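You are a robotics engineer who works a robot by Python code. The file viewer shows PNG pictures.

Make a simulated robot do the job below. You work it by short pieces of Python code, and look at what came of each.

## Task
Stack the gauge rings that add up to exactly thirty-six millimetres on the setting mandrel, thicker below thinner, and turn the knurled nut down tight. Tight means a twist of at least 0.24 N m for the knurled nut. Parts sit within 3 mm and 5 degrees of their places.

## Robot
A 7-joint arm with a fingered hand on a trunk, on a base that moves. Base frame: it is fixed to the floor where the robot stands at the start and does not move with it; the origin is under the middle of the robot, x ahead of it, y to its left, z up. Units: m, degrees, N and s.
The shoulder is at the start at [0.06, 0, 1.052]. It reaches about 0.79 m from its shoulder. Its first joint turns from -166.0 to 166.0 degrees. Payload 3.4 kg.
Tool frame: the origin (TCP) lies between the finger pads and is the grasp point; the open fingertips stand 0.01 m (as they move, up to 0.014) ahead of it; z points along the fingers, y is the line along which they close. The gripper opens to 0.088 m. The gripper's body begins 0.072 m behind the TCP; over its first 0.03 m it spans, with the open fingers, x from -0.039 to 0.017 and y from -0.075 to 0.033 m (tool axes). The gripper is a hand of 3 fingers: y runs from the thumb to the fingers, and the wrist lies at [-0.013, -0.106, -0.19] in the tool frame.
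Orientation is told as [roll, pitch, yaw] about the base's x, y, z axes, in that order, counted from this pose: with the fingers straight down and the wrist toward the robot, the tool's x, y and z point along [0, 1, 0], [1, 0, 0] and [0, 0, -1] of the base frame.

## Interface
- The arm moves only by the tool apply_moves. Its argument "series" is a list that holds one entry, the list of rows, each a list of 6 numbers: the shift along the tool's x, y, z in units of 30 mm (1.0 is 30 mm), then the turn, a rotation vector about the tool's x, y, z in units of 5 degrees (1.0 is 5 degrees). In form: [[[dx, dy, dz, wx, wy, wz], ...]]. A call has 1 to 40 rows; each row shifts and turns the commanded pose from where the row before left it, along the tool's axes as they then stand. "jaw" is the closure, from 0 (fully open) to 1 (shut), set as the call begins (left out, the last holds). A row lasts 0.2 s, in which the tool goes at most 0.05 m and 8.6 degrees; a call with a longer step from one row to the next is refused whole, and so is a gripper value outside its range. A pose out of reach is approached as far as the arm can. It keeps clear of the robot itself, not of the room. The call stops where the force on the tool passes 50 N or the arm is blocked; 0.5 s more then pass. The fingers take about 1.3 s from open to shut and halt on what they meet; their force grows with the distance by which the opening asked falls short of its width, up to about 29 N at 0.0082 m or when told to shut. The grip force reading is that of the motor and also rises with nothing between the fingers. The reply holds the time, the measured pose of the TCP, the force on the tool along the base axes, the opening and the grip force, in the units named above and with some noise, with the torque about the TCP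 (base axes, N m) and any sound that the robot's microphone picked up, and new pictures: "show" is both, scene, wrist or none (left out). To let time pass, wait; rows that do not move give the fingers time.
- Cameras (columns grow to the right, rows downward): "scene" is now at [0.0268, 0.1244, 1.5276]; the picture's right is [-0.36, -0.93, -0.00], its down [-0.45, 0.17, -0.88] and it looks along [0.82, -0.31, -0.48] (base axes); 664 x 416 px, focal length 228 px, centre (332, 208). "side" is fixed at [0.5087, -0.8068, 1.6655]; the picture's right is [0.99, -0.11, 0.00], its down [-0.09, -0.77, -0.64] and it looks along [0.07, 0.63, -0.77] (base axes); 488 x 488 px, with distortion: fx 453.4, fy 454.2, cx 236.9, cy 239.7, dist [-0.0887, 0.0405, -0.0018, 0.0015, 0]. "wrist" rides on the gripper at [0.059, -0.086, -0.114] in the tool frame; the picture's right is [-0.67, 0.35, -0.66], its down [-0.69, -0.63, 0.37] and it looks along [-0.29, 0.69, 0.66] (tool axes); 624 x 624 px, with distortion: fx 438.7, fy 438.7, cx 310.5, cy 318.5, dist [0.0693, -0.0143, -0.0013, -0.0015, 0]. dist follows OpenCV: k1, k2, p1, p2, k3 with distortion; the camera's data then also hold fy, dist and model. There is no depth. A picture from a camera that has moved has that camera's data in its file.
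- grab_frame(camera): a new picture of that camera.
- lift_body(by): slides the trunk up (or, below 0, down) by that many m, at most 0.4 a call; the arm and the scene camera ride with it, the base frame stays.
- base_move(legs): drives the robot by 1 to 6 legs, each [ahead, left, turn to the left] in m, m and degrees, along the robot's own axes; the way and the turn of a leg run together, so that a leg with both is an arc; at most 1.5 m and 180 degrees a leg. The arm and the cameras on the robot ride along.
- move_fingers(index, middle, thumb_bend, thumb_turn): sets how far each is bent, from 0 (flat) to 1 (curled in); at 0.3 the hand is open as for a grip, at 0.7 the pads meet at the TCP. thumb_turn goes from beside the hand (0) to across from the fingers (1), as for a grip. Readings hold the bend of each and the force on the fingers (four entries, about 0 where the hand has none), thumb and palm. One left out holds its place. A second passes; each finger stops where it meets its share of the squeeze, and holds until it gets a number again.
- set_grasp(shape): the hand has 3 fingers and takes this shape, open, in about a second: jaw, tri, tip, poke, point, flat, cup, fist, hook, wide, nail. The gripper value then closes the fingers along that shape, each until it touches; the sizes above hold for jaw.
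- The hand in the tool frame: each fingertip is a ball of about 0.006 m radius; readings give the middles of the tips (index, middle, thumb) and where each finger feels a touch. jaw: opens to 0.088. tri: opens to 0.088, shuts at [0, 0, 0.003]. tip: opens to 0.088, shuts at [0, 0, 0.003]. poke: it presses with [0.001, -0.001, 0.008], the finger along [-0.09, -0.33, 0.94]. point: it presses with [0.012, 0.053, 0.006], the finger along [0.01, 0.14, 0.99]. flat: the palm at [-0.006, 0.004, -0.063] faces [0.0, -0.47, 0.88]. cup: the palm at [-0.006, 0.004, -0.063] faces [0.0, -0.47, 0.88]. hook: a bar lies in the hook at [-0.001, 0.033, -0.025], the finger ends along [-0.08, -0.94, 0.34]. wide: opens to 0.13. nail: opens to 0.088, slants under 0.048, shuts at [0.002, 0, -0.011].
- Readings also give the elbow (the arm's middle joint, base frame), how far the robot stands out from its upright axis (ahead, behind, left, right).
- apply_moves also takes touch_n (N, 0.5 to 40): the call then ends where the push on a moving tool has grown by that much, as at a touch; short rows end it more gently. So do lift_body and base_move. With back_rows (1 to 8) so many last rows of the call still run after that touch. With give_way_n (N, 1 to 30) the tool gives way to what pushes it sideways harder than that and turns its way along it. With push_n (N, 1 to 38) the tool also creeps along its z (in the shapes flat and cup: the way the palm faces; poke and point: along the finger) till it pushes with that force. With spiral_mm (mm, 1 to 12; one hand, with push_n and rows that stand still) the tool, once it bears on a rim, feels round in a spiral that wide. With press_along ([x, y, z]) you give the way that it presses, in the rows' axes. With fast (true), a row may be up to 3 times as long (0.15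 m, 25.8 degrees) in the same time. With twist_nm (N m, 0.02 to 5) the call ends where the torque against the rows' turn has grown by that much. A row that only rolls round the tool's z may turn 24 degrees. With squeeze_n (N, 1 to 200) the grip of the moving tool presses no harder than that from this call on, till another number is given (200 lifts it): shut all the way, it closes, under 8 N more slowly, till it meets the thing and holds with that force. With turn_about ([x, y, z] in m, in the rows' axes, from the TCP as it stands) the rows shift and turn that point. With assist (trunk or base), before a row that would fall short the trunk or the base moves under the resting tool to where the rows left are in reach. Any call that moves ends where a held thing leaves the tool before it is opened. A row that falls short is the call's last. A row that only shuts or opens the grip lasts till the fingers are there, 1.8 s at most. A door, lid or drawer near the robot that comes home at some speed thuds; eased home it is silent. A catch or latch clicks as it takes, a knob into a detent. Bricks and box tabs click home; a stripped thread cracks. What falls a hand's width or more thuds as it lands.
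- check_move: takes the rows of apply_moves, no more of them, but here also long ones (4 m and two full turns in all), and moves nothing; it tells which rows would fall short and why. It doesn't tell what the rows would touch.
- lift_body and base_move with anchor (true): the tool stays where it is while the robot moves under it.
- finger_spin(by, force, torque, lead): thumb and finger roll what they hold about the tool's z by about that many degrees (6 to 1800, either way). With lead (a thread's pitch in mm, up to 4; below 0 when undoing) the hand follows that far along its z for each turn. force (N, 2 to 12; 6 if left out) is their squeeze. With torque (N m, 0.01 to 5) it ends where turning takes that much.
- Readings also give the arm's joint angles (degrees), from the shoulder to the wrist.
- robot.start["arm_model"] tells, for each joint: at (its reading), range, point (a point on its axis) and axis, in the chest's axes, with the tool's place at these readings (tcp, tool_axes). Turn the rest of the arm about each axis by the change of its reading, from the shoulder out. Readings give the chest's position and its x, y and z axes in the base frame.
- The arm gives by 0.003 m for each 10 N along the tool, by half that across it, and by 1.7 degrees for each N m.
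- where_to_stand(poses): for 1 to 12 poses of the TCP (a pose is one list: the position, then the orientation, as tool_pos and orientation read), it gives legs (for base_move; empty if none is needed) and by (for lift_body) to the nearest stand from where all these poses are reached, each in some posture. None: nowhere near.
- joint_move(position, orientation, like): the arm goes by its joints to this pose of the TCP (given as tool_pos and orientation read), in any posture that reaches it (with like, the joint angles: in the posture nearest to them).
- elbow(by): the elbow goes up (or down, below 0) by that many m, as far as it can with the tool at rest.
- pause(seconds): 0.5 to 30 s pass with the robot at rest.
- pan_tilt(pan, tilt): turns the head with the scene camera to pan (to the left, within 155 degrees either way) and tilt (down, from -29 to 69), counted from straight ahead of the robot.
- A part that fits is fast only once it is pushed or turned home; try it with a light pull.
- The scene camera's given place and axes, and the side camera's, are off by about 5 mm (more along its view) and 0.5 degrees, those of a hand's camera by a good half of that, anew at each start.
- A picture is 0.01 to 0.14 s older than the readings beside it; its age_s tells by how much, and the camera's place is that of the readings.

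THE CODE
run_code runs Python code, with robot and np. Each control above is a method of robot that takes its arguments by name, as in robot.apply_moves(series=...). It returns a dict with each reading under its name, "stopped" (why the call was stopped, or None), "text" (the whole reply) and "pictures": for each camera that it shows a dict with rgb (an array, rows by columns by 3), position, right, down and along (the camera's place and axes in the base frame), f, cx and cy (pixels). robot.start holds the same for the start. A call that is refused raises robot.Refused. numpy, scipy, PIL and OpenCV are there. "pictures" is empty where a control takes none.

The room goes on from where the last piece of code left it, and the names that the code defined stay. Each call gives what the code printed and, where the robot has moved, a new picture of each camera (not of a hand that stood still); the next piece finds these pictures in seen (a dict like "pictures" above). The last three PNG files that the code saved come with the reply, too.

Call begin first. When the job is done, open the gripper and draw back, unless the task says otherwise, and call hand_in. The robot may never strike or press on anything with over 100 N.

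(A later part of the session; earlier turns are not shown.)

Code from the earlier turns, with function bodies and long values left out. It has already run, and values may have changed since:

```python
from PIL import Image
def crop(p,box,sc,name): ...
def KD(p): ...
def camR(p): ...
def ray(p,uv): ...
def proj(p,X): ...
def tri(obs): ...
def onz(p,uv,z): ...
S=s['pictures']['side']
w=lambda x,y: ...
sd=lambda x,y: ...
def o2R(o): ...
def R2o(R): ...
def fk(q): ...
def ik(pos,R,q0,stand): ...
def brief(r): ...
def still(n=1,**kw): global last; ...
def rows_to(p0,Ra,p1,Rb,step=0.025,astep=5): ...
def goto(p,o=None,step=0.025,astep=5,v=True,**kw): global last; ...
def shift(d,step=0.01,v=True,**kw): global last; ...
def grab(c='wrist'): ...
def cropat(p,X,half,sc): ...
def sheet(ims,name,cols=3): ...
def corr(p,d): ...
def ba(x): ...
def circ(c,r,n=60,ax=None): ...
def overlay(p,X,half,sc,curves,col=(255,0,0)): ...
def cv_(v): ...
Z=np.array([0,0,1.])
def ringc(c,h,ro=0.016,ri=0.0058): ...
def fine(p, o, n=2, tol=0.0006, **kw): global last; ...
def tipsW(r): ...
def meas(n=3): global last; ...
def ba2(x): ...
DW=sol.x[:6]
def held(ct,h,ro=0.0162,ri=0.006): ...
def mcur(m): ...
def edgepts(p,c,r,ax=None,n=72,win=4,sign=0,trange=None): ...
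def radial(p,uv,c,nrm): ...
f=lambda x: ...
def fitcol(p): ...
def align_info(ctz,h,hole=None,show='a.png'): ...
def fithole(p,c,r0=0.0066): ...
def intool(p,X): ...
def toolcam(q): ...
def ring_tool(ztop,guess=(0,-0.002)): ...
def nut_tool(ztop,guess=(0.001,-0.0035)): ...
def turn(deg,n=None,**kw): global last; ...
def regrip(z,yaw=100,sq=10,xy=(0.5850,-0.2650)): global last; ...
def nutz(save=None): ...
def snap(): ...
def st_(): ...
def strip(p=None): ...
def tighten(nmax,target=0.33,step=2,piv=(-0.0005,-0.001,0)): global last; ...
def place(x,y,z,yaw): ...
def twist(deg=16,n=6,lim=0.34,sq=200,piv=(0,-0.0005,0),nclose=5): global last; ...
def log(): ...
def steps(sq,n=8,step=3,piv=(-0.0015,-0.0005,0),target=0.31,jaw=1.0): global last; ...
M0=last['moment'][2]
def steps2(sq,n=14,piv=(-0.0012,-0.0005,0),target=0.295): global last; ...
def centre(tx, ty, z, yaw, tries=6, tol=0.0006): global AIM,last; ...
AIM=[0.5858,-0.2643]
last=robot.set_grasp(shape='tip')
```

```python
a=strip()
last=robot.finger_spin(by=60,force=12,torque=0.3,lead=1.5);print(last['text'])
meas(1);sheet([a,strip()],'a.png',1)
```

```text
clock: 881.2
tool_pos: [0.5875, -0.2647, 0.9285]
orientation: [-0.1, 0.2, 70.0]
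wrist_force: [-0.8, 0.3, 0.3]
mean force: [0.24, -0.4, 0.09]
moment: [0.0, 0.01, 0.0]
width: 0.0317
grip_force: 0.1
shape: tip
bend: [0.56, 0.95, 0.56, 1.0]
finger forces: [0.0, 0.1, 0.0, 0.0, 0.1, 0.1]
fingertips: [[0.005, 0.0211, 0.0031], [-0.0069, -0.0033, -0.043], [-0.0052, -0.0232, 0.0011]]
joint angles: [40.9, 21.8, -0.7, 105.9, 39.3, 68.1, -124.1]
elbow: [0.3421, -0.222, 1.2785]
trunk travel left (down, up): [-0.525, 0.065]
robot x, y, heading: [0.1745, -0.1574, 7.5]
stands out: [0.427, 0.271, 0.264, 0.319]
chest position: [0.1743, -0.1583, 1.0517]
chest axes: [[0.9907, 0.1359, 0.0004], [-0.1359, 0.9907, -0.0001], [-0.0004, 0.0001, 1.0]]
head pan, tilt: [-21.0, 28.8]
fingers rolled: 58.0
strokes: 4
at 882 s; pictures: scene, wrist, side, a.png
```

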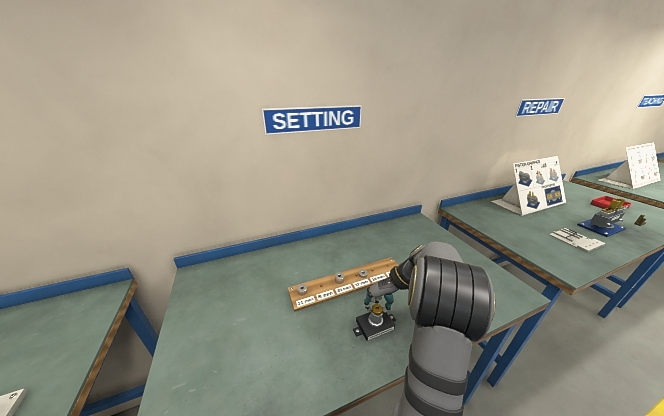

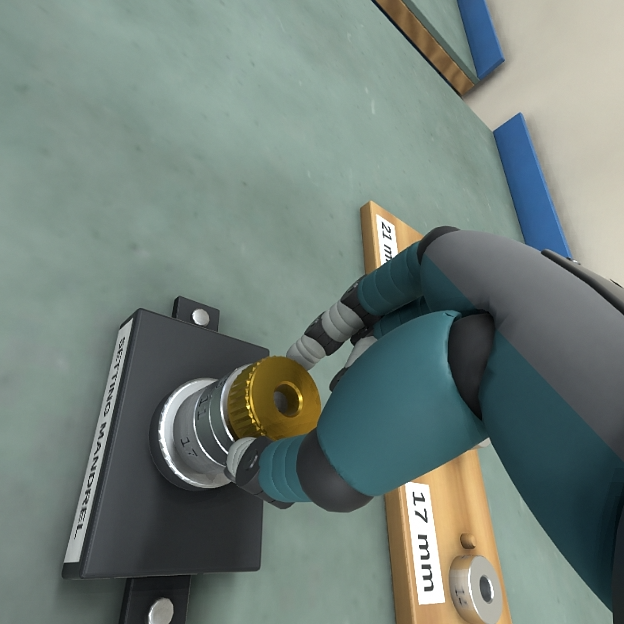

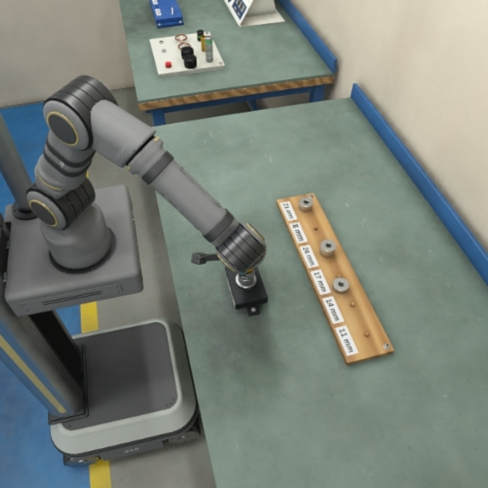

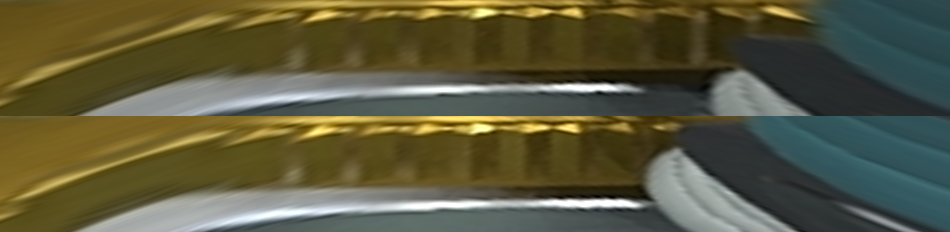

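```python
still(3,jaw=0.5);shift([0,0,0.02],step=0.005);last=robot.set_grasp(shape='tri');still(5,jaw=0.53)
AIM=[0.5858,-0.2646]
print(centre(0.0010,-0.0031,0.9296,88,tol=0.0005));log();ref=grab()
def steps3(sq,n=16,piv=(0,-0.0005,0),target=0.30):
    global last
    still(7,jaw=1.0,squeeze_n=sq);log();best=0;hist=[]
    for i in range(n):
        step=3 if best<0.2 else 2
        last=robot.apply_moves(series=[[[0,0,0,0,0,step/5]]],turn_about=list(piv));mz=last['moment'][2];log()
        if mz>0.25:
            meas(3);mz=(mz+3*last['moment'][2])/4;print('   mean',round(mz,3))
        best=max(best,mz);tx=last['fingertips'][2][0]
        if mz>target or tx<-0.006 or tx>0.003 or np.hypot(*last['wrist_force'][:2])>8 or mz<best-0.09:break
    still(4,jaw=0.53);meas(1);log();print('best',best)
steps3(27)
```

```text
t 884.1 pos [0.5854, -0.2671, 0.9473] ori [-0.1, 0.2, 70.0] F [0.9, -1.2, -0.3] M [0.03, -0.01, -0.03] w 0.0429 g 0.0 stop None
tcp [0.5869, -0.2631, 0.9305] [0.1, -0.5, 88.1] F [1.1, -0.2, -0.2] nut in tool [ 2.6 -4.5 -0.5] 5.8
tcp [0.5861, -0.2635, 0.9307] [0.1, -0.5, 88.1] F [0.0, 0.4, 0.4] nut in tool [ 1.7 -4.2 -0.3] 5.4
tcp [0.5856, -0.2651, 0.9291] [0.1, -0.5, 88.1] F [0.5, 0.0, 0.7] nut in tool [ 1.3 -3.5 -1.9] 5.3
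True
yaw 88.1 xy 585.6 -265.1 z 929.1 Mz -0.01 Ftool [-0.5  0.  -0.7] ff [0.0, 0.1, 0.0] tipx [ 6.6 -8.  -0.2] tipy [ 26.7  26.6 -27.8] touchz [] 
yaw 88.0 xy 586.0 -265.4 z 929.0 Mz 0.00 Ftool [-0.9 -0.7 -0.9] ff [11.7, 13.4, 25.7] tipx [ 8.8 -7.6 -0.3] tipy [ 14.6  15.7 -19.3] touchz [3.8, 3.8, 2.4] 
yaw 85.3 xy 585.9 -265.2 z 929.0 Mz 0.12 Ftool [-0.7 -1.9 -0.4] ff [12.2, 12.9, 27.0] tipx [ 8.8 -7.6 -1.3] tipy [ 14.6  15.7 -18.8] touchz [2.9, 4.1, 1.4] 
yaw 82.3 xy 585.8 -265.2 z 929.1 Mz 0.17 Ftool [-0.7 -1.8 -0.2] ff [13.4, 13.3, 27.5] tipx [ 8.2 -5.  -1.3] tipy [ 13.9  15.5 -18.8] touchz [3.0, 3.1, 1.9] 
yaw 79.4 xy 584.6 -264.3 z 929.6 Mz 0.13 Ftool [ 1.8 -0.6  0.6] ff [11.2, 12.5, 23.1] tipx [ 9.7 -5.   4. ] tipy [ 13.   15.5 -18.6] touchz [3.0, 2.6, 2.5] 
yaw 79.0 xy 584.5 -264.1 z 930.6 Mz 0.02 Ftool [-0.3 -0.9  0.3] ff [0.0, 0.0, 0.0] tipx [ 6.8 -6.3 -0.5] tipy [ 26.   25.9 -26.9] touchz [] 
best 0.17
at 901 s; pictures: scene, wrist, side
```

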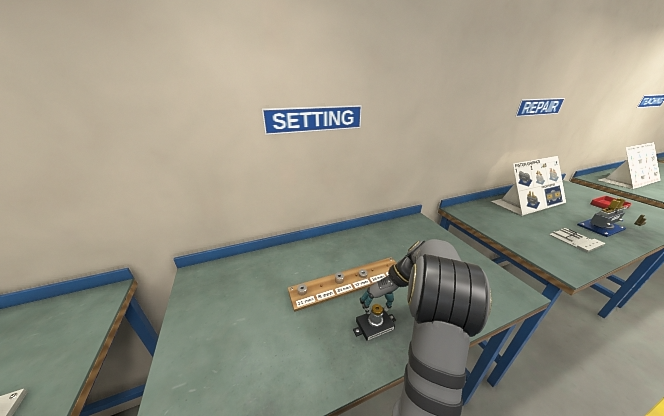

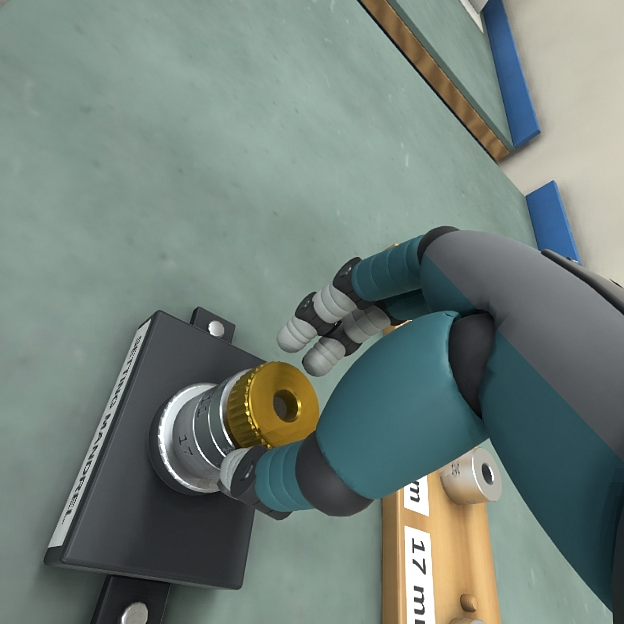

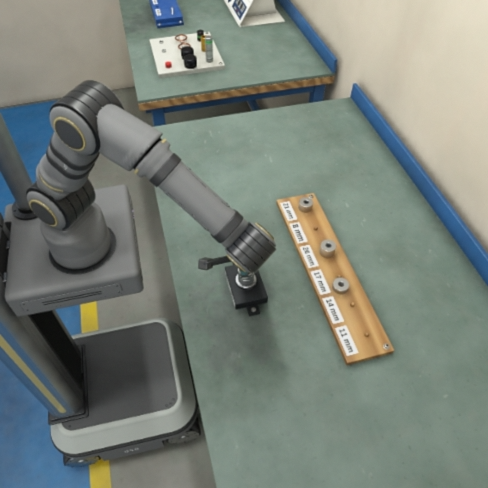

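```python
shift([0,0,0.02],step=0.005);last=robot.set_grasp(shape='jaw');still(5,jaw=0.53)
AIM=[0.5846,-0.2645]
print(centre(-0.0005,-0.0033,0.9293,88,tol=0.0005));log()
def cont(sq,lim,deg=26,piv=(-0.0015,-0.0005,0),rate=1.3):
    global last
    still(9,jaw=1.0,squeeze_n=sq);log();meas(3);log();m0=last['moment'][2]
    n=int(deg/rate)
    last=robot.apply_moves(series=[[[0,0,0,0,0,rate/5]]*n],turn_about=list(piv),twist_nm=lim-m0,touch_n=9);log()
    ms=[last['moment'][2]]
    for i in range(4):
        meas(1);ms.append(last['moment'][2]);log()
        if abs(last['fingertips'][2][0])>0.005:break
    print('start',m0,'limit',lim,'held',ms,np.mean(ms))
    still(4,jaw=0.53);meas(1);log()
cont(26,0.28)
```

```text
t 902.0 pos [0.5865, -0.2627, 0.9519] ori [0.1, -0.2, 79.1] F [0.2, -0.9, -0.4] M [0.0, -0.05, -0.02] w 0.0412 g 0.0 stop None
tcp [0.584, -0.2656, 0.929] [-0.1, -0.1, 88.1] F [-0.6, -0.6, -0.1] nut in tool [-1.6 -1.7 -2. ] 5.5
tcp [0.5856, -0.2653, 0.9294] [-0.1, -0.1, 88.1] F [0.2, -0.1, 0.4] nut in tool [-0.6 -2.7 -1.6] 5.4
tcp [0.5845, -0.2644, 0.928] [-0.1, -0.1, 88.1] F [0.6, 0.3, 0.3] nut in tool [ 0.4 -4.1 -3. ] 5.4
tcp [0.5849, -0.264, 0.927] [0.1, -0.2, 88.1] F [-0.2, -0.5, 0.1] nut in tool [ 0.5 -4.6 -4. ] 5.4
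tcp [0.5836, -0.2665, 0.9288] [0.1, -0.2, 88.1] F [-1.0, 0.1, -0.3] nut in tool [-0.4 -2.9 -2.2] 5.3
True
yaw 88.1 xy 583.6 -266.5 z 928.8 Mz 0.02 Ftool [1.  0.1 0.3] ff [0.1, 0.0, 0.0] tipx [ 4.5 -9.   0.4] tipy [ 26.   27.  -26.1] touchz [] 
yaw 88.0 xy 583.9 -265.6 z 929.1 Mz -0.05 Ftool [ 2.5 -1.7 -0.1] ff [13.2, 10.1, 22.9] tipx [ 5.8 -9.2  1.2] tipy [ 15.4  17.  -18.1] touchz [3.6, 3.6, 2.3] 
yaw 88.0 xy 583.9 -265.6 z 929.1 Mz -0.05 Ftool [ 2.4 -0.6  0.6] ff [13.2, 10.1, 22.9] tipx [ 5.8 -9.2  1.2] tipy [ 15.4  17.  -18.1] touchz [3.4, 2.1, 2.2] 
yaw 69.3 xy 581.5 -258.5 z 928.2 Mz 0.05 Ftool [ 5.7 13.4  0. ] ff [0.0, 8.1, 0.0] tipx [  4.4 -10.   11.1] tipy [ 9.  11.8  4.6] touchz [None, 2.6, None] stopped in row 16: the force on the tool changed by as much as was asked; the commanded pose now lies on the row's line, as far along as the tool got
yaw 69.4 xy 581.2 -257.1 z 928.7 Mz 0.10 Ftool [ 7.2 14.1 -2. ] ff [0.0, 10.6, 0.0] tipx [ 6.  -8.9 10.1] tipy [ 8.6 11.8  5.4] touchz [None, 4.1, None] 
start -0.05 limit 0.28 held [0.05, 0.1] 0.07500000000000001
yaw 69.4 xy 581.5 -259.6 z 928.9 Mz -0.02 Ftool [0.2 1.2 0.1] ff [0.0, 0.0, 0.0] tipx [ 5.2 -8.9 -0.3] tipy [ 25.9  26.8 -28. ] touchz []
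at 930 s; pictures: scene, wrist, side
```

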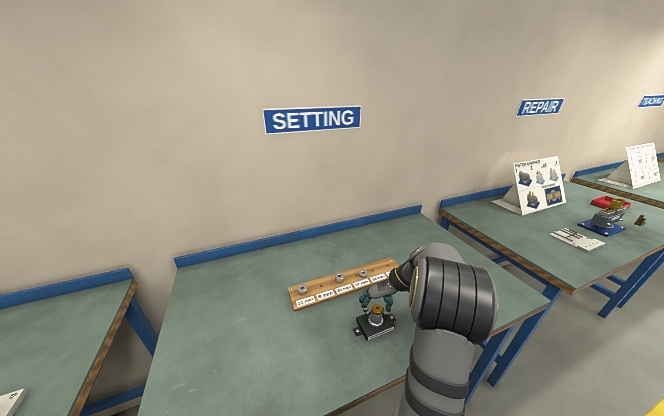

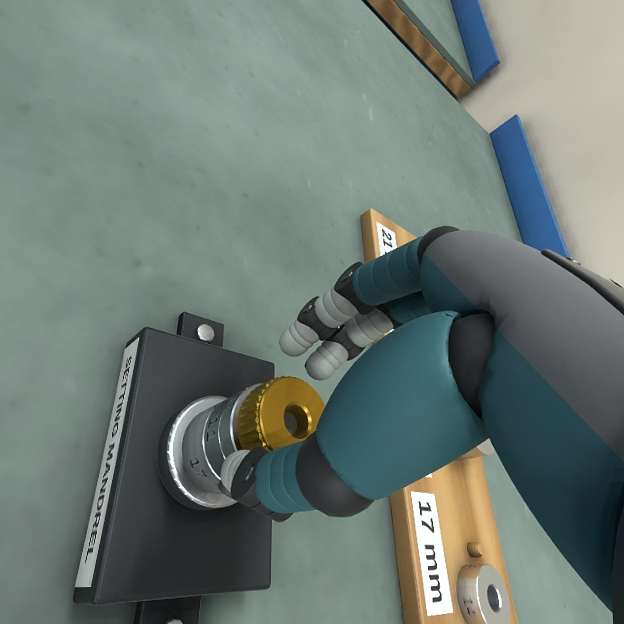

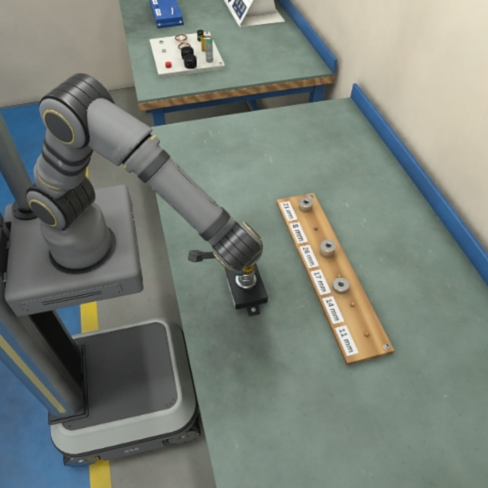

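```python
shift([0.002,-0.004,0.02],step=0.005);last=robot.set_grasp(shape='tri');still(5,jaw=0.53)
AIM=[0.5860,-0.2646]
print(centre(0.0018,-0.0033,0.9294,88,tol=0.0005));log()
for j in(0.72,0.76,0.80):
    still(6,jaw=j,squeeze_n=200);log();print('  jaw',j,'width',last['width'],'grip',last['grip_force'])
meas(3);log()
```

```text
t 931.6 pos [0.5837, -0.2675, 0.9492] ori [0.4, -0.1, 69.0] F [0.0, -0.1, -1.0] M [-0.02, 0.01, 0.03] w 0.041 g 0.1 stop None
tcp [0.5854, -0.265, 0.9297] [0.2, -0.1, 88.0] F [-0.4, 0.4, -0.7] nut in tool [ 0.8 -2.7 -1.3] 5.4
tcp [0.5872, -0.2635, 0.9295] [0.2, -0.1, 88.0] F [-0.2, 0.3, 0.4] nut in tool [ 1.8 -3.4 -1.5] 5.4
True
yaw 88.0 xy 587.2 -263.5 z 929.5 Mz -0.04 Ftool [ 0.2  0.3 -0.4] ff [0.1, 0.1, 0.0] tipx [ 7.3 -8.2  0. ] tipy [ 25.8  26.3 -28.5] touchz [] 
yaw 88.0 xy 587.3 -263.7 z 929.4 Mz 0.02 Ftool [-0.5 -1.6 -0.5] ff [2.0, 1.3, 4.5] tipx [ 7.7 -7.  -0.1] tipy [ 17.1  17.6 -21.1] touchz [3.0, 3.0, 2.1] 
  jaw 0.72 width 0.0267 grip 8.4
yaw 88.0 xy 587.2 -264.0 z 929.5 Mz 0.02 Ftool [-0.5 -0.7 -1.6] ff [3.4, 2.4, 6.4] tipx [ 8.  -8.  -0.2] tipy [ 17.8  17.  -20.6] touchz [3.9, 3.1, 2.7] 
  jaw 0.76 width 0.0234 grip 8.3
yaw 88.3 xy 587.2 -263.9 z 929.4 Mz 0.06 Ftool [-0.7 -0.1 -1.9] ff [7.7, 6.0, 13.9] tipx [ 6.4 -8.   0.6] tipy [ 15.6  16.2 -18.6] touchz [3.0, 2.6, 1.9] 
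  jaw 0.8 width 0.022 grip 14.6
yaw 88.2 xy 587.3 -264.0 z 929.4 Mz 0.03 Ftool [-1.2 -0.2 -0.8] ff [7.6, 5.8, 13.2] tipx [ 7.7 -7.6 -0.1] tipy [ 16.3  16.1 -20.3] touchz [3.1, 2.8, 2.5]
at 948 s; pictures: scene, wrist, side
```

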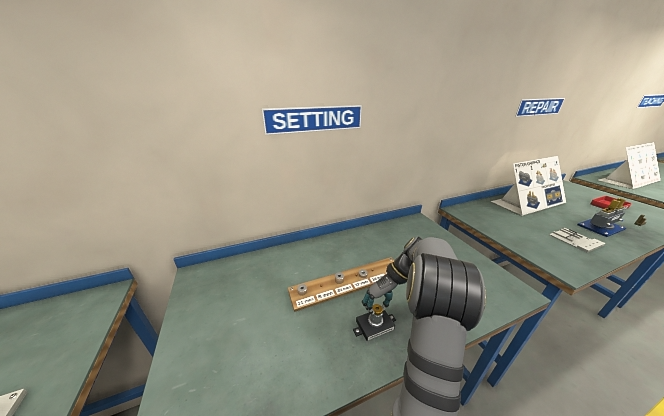

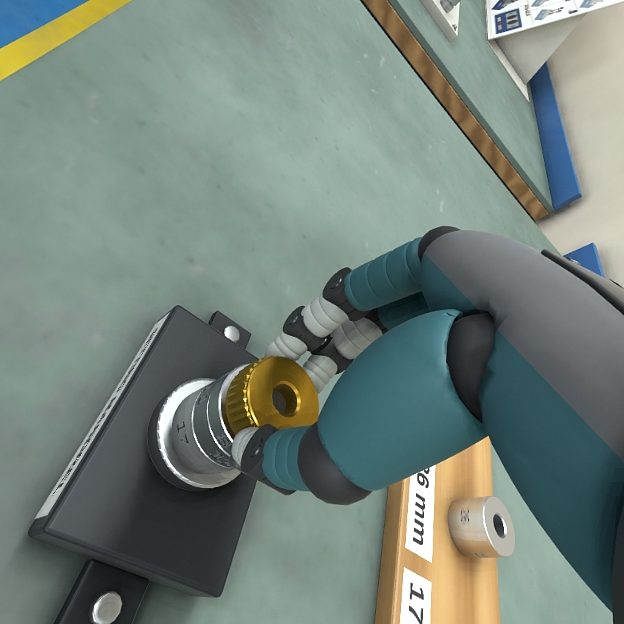

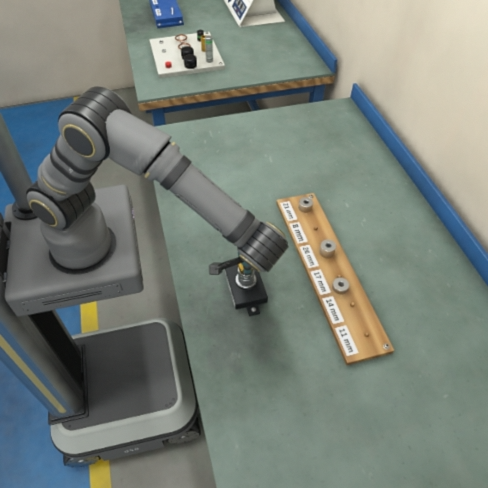

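```python
def steps4(j,n=16,piv=(0,-0.007,0),target=0.30,step=2):
    global last
    still(6,jaw=j,squeeze_n=200);log();best=0
    for i in range(n):
        last=robot.apply_moves(series=[[[0,0,0,0,0,step/10]]*2],turn_about=list(piv));mz=last['moment'][2];log()
        if mz>0.25:
            meas(3);mz=(mz+3*last['moment'][2])/4;print('   mean',round(mz,3))
        best=max(best,mz);tx=last['fingertips'][2][0]
        if mz>target or tx<-0.007 or tx>0.004 or np.hypot(*last['wrist_force'][:2])>10 or mz<best-0.1:break
    still(4,jaw=0.53);meas(1);log();print('best',best)
steps4(0.865)
```

```text
yaw 88.3 xy 587.0 -264.1 z 929.5 Mz 0.11 Ftool [-0.2 -1.2 -0.3] ff [15.2, 12.0, 24.3] tipx [ 6.5 -7.6 -0.2] tipy [ 16.3  16.1 -18.8] touchz [4.4, 4.0, 1.5] 
yaw 86.2 xy 586.6 -265.3 z 930.3 Mz 0.15 Ftool [ 0.9 -0.1 -1.9] ff [13.0, 11.2, 23.7] tipx [ 6.5 -7.6 -0.2] tipy [ 16.3  16.1 -18.8] touchz [4.0, 3.2, 1.9] 
yaw 84.9 xy 586.8 -265.3 z 930.3 Mz 0.15 Ftool [ 1.6  0.4 -1.9] ff [12.9, 11.0, 23.9] tipx [ 6.5 -7.6 -0.2] tipy [ 16.3  16.1 -18.8] touchz [3.6, 2.8, 1.3] 
yaw 82.4 xy 587.1 -265.3 z 930.2 Mz 0.21 Ftool [ 2.5  0.4 -2.1] ff [13.1, 11.2, 24.2] tipx [ 6.5 -7.6 -1.2] tipy [ 16.3  16.1 -19.3] touchz [3.7, 2.7, 2.3] 
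yaw 80.6 xy 588.2 -265.0 z 929.2 Mz 0.28 Ftool [ 2.1 -1.4 -0.7] ff [11.9, 10.4, 24.4] tipx [ 6.5 -7.6 -1.2] tipy [ 16.3  16.1 -19.3] touchz [4.7, 2.8, 1.8] 
   mean 0.263
yaw 78.6 xy 588.5 -265.1 z 929.2 Mz 0.30 Ftool [ 1.8 -0.2 -0.1] ff [12.5, 10.9, 24.3] tipx [ 6.5 -7.6 -0.8] tipy [ 16.3  16.1 -19.4] touchz [3.5, 2.7, 1.9] 
   mean 0.33
yaw 77.9 xy 587.2 -266.3 z 929.2 Mz 0.00 Ftool [-0.2 -0.1 -0.4] ff [0.1, 0.0, 0.1] tipx [ 6.5 -8.2  0.3] tipy [ 27.2  26.6 -26.2] touchz [] 
best 0.33
at 958 s; pictures: scene, wrist, side
```

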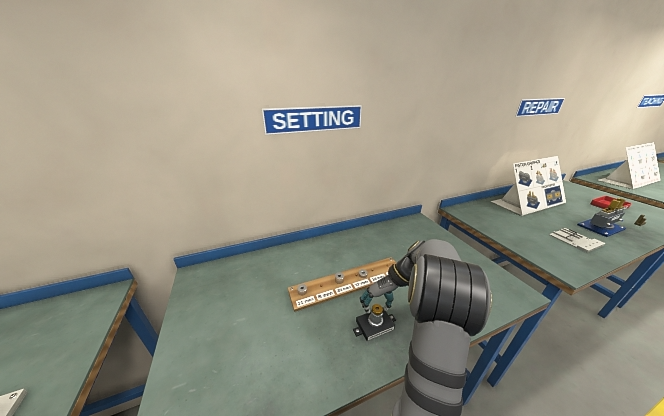

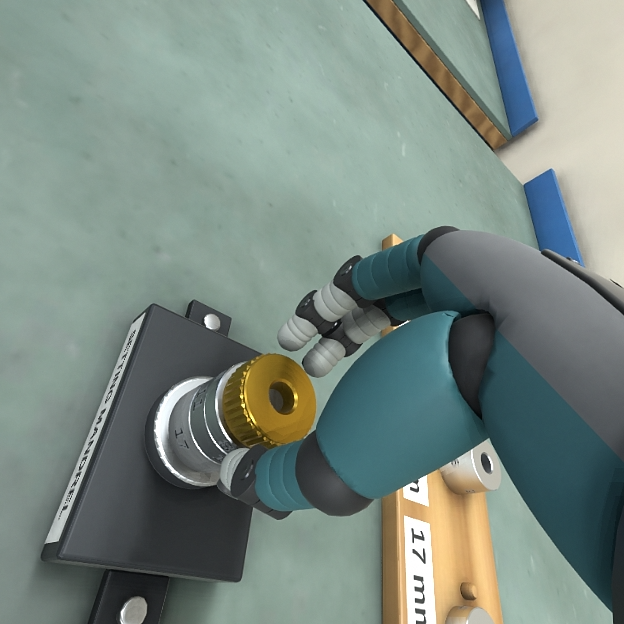

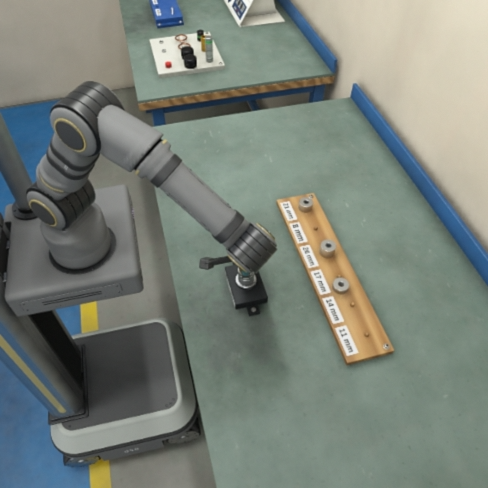

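```python
still(3,jaw=0.35);shift([0,0,0.03],step=0.006);meas(1);goto([0.585,-0.27,0.99],[0,0,40]);still(5,jaw=0.0)
goto([0.60,-0.33,0.985],[0,-22,7.5]);meas(1);goto([0.585,-0.335,0.965],[0,-22,7.5],step=0.006);meas(1)
p=corr(grab(),DW);pf=p
cc,_=fitcol(p)
im1=cropat(p,np.r_[cc,0.907],85,5)[0]
im2=overlay(p,np.r_[cc,0.907],85,5,[circ(np.r_[cc,0.881+h],.0162) for h in(0,.017,.028,.036)]+[circ(np.r_[cc,0.881+h],.0148) for h in(.036,.05)])
sheet([im1,im2],'a.png')
```

```text
t 961.2 pos [0.589, -0.2655, 0.9574] ori [0.2, -0.1, 77.9] F [-0.2, 0.0, -0.9] M [-0.03, 0.0, -0.04] w 0.0572 g 0.0 stop None
t 963.7 pos [0.5846, -0.2684, 0.9909] ori [0.1, 0.1, 40.1] F [1.4, 0.1, -0.2] M [0.01, -0.01, -0.02] w 0.0572 g 0.0 stop None
t 971.7 pos [0.6014, -0.3304, 0.9851] ori [-0.2, -22.1, 7.3] F [-0.7, 0.2, 0.2] M [0.0, -0.03, 0.0] w 0.0816 g 0.0 stop None
t 973.9 pos [0.5848, -0.3346, 0.9656] ori [0.0, -21.8, 7.8] F [-0.4, 0.1, 0.7] M [0.01, -0.02, 0.02] w 0.0816 g 0.1 stop None
at 975 s; pictures: scene, wrist, side, a.png
```

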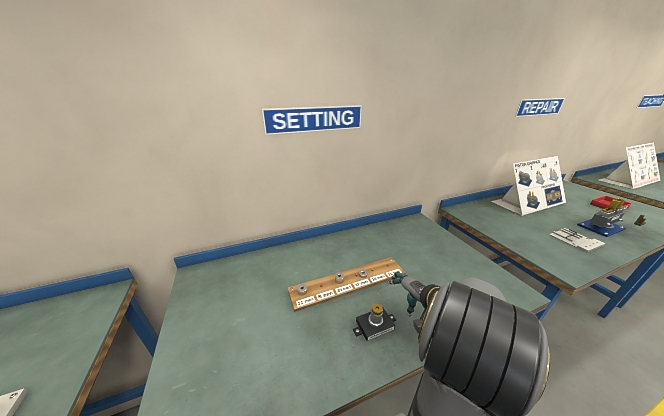

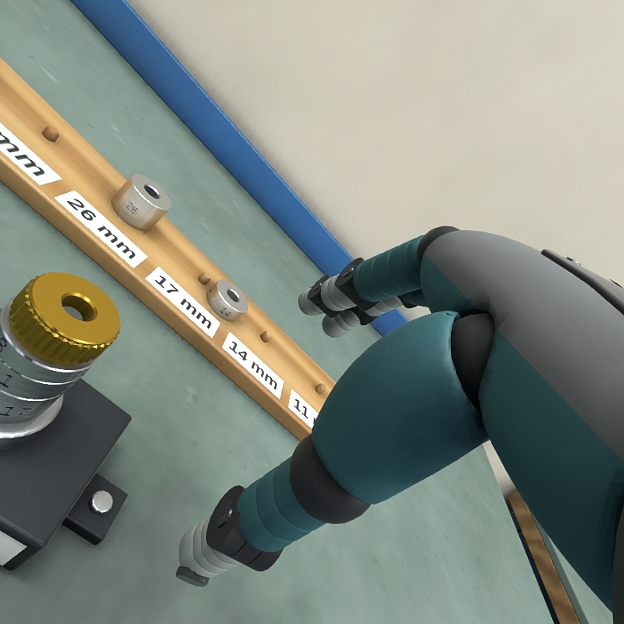

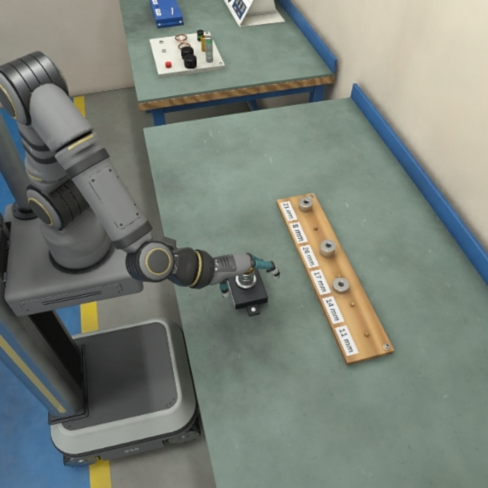

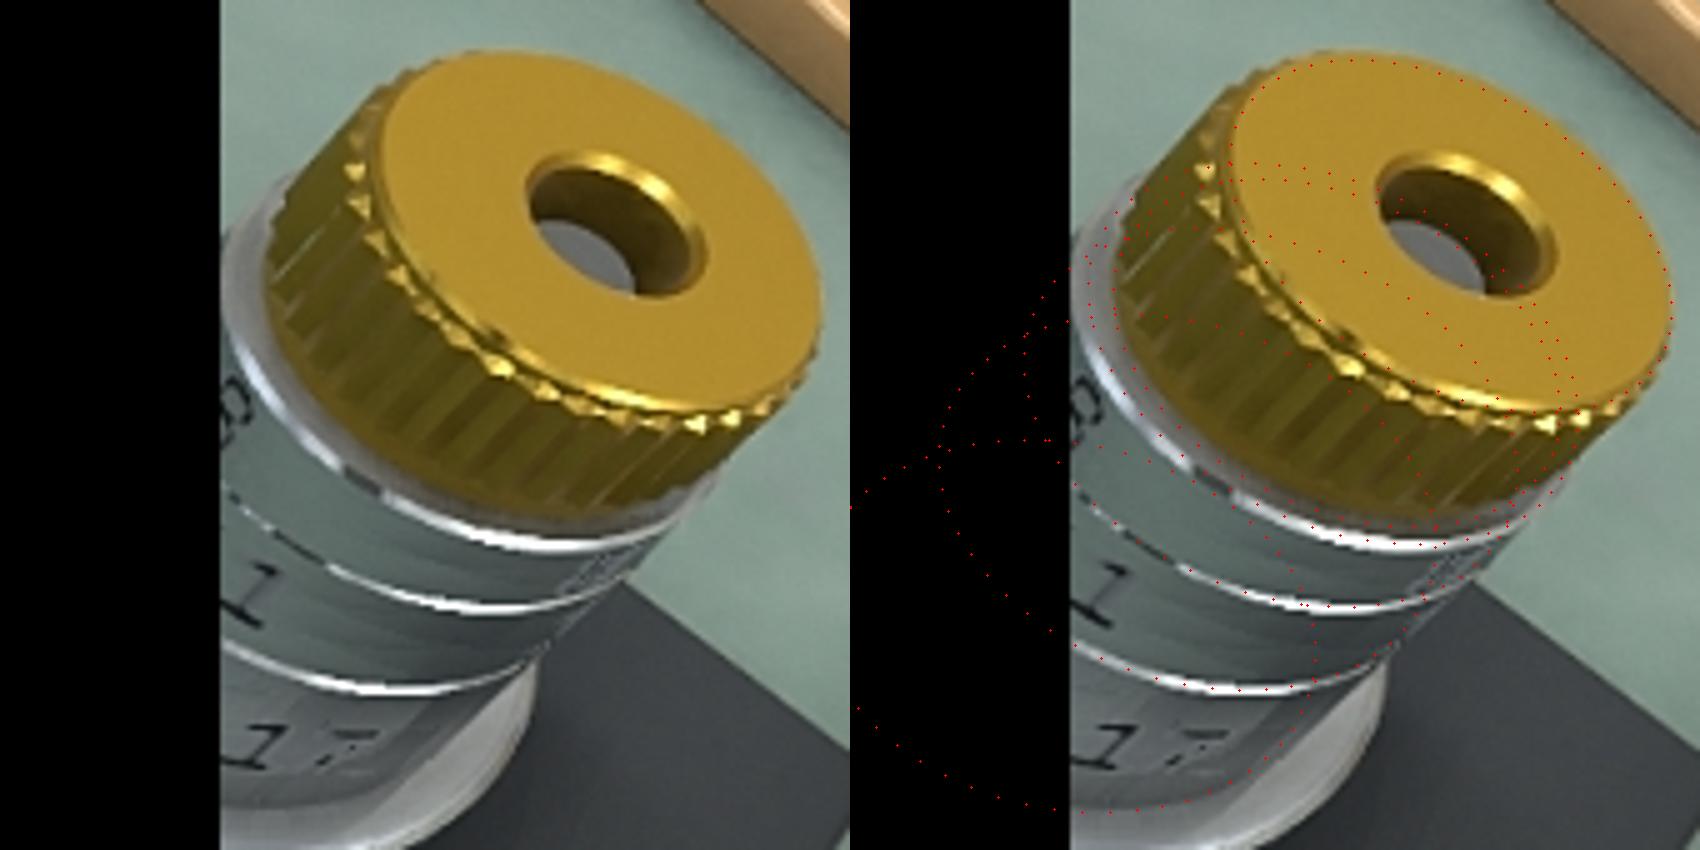

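```python
goto([0.585,-0.36,1.03],[0,-10,7.5]);goto([0.55,-0.44,1.10],[0,0,7.5]);still(4,jaw=0.0);brief(last)
S2=grab('side')
sheet([Image.fromarray(q['rgb']).crop((190,180,410,390)).resize((770,735),Image.LANCZOS) for q in(S,S2)],'a.png')
```

```text
t 977.7 pos [0.5848, -0.36, 1.0301] ori [0.1, -10.2, 7.5] F [0.1, -0.1, -0.3] M [-0.03, 0.01, 0.01] w 0.0816 g 0.0 stop None
t 979.3 pos [0.5499, -0.4404, 1.1003] ori [0.1, 0.2, 7.3] F [0.5, 0.6, 0.3] M [-0.02, 0.0, 0.01] w 0.0816 g 0.0 stop None
t 980.3 pos [0.5498, -0.4404, 1.1005] ori [0.1, 0.1, 7.3] F [0.4, 0.9, 1.2] M [-0.03, -0.02, -0.06] w 0.0816 g 0.0 stop None
at 981 s; pictures: scene, wrist, side, a.png
```

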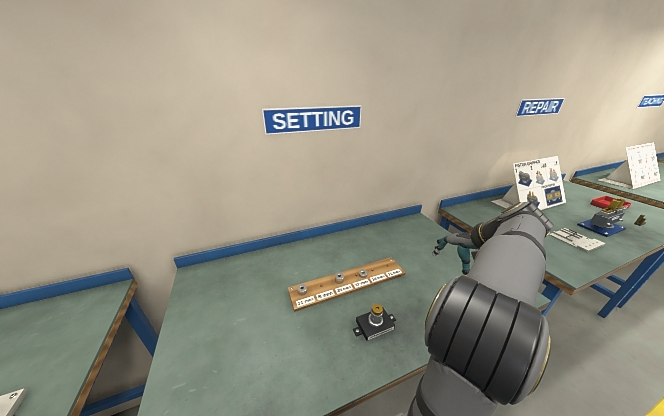

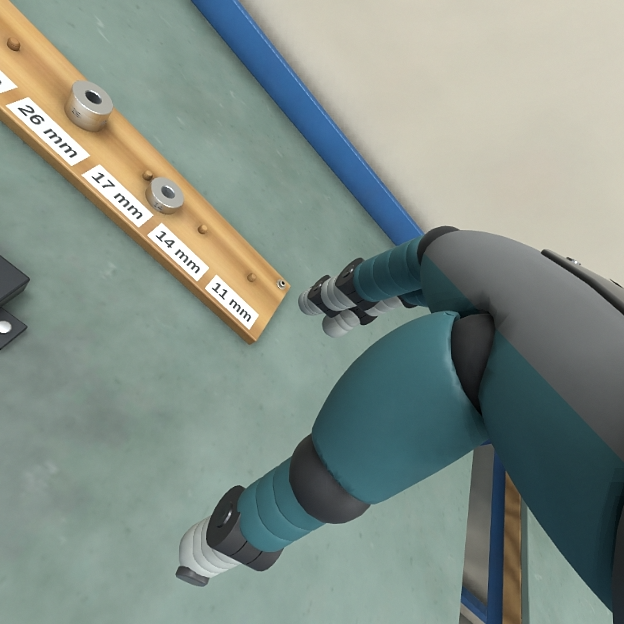

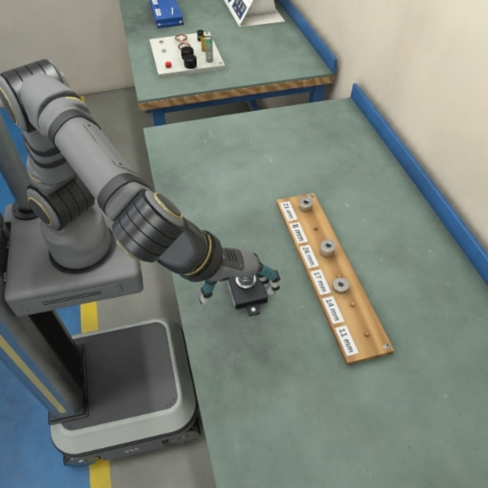

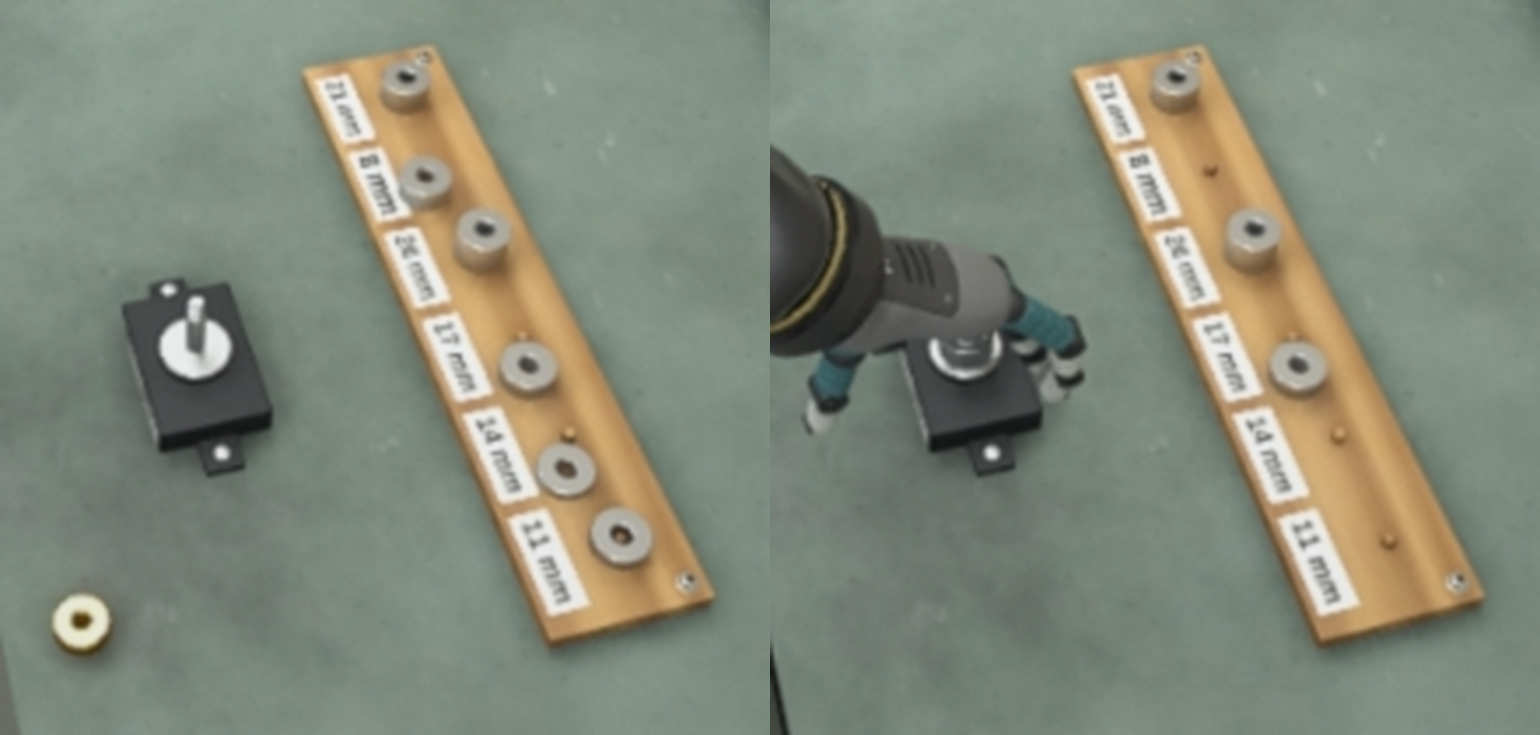

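Request:
hand_in()

```text
Handed in.
```

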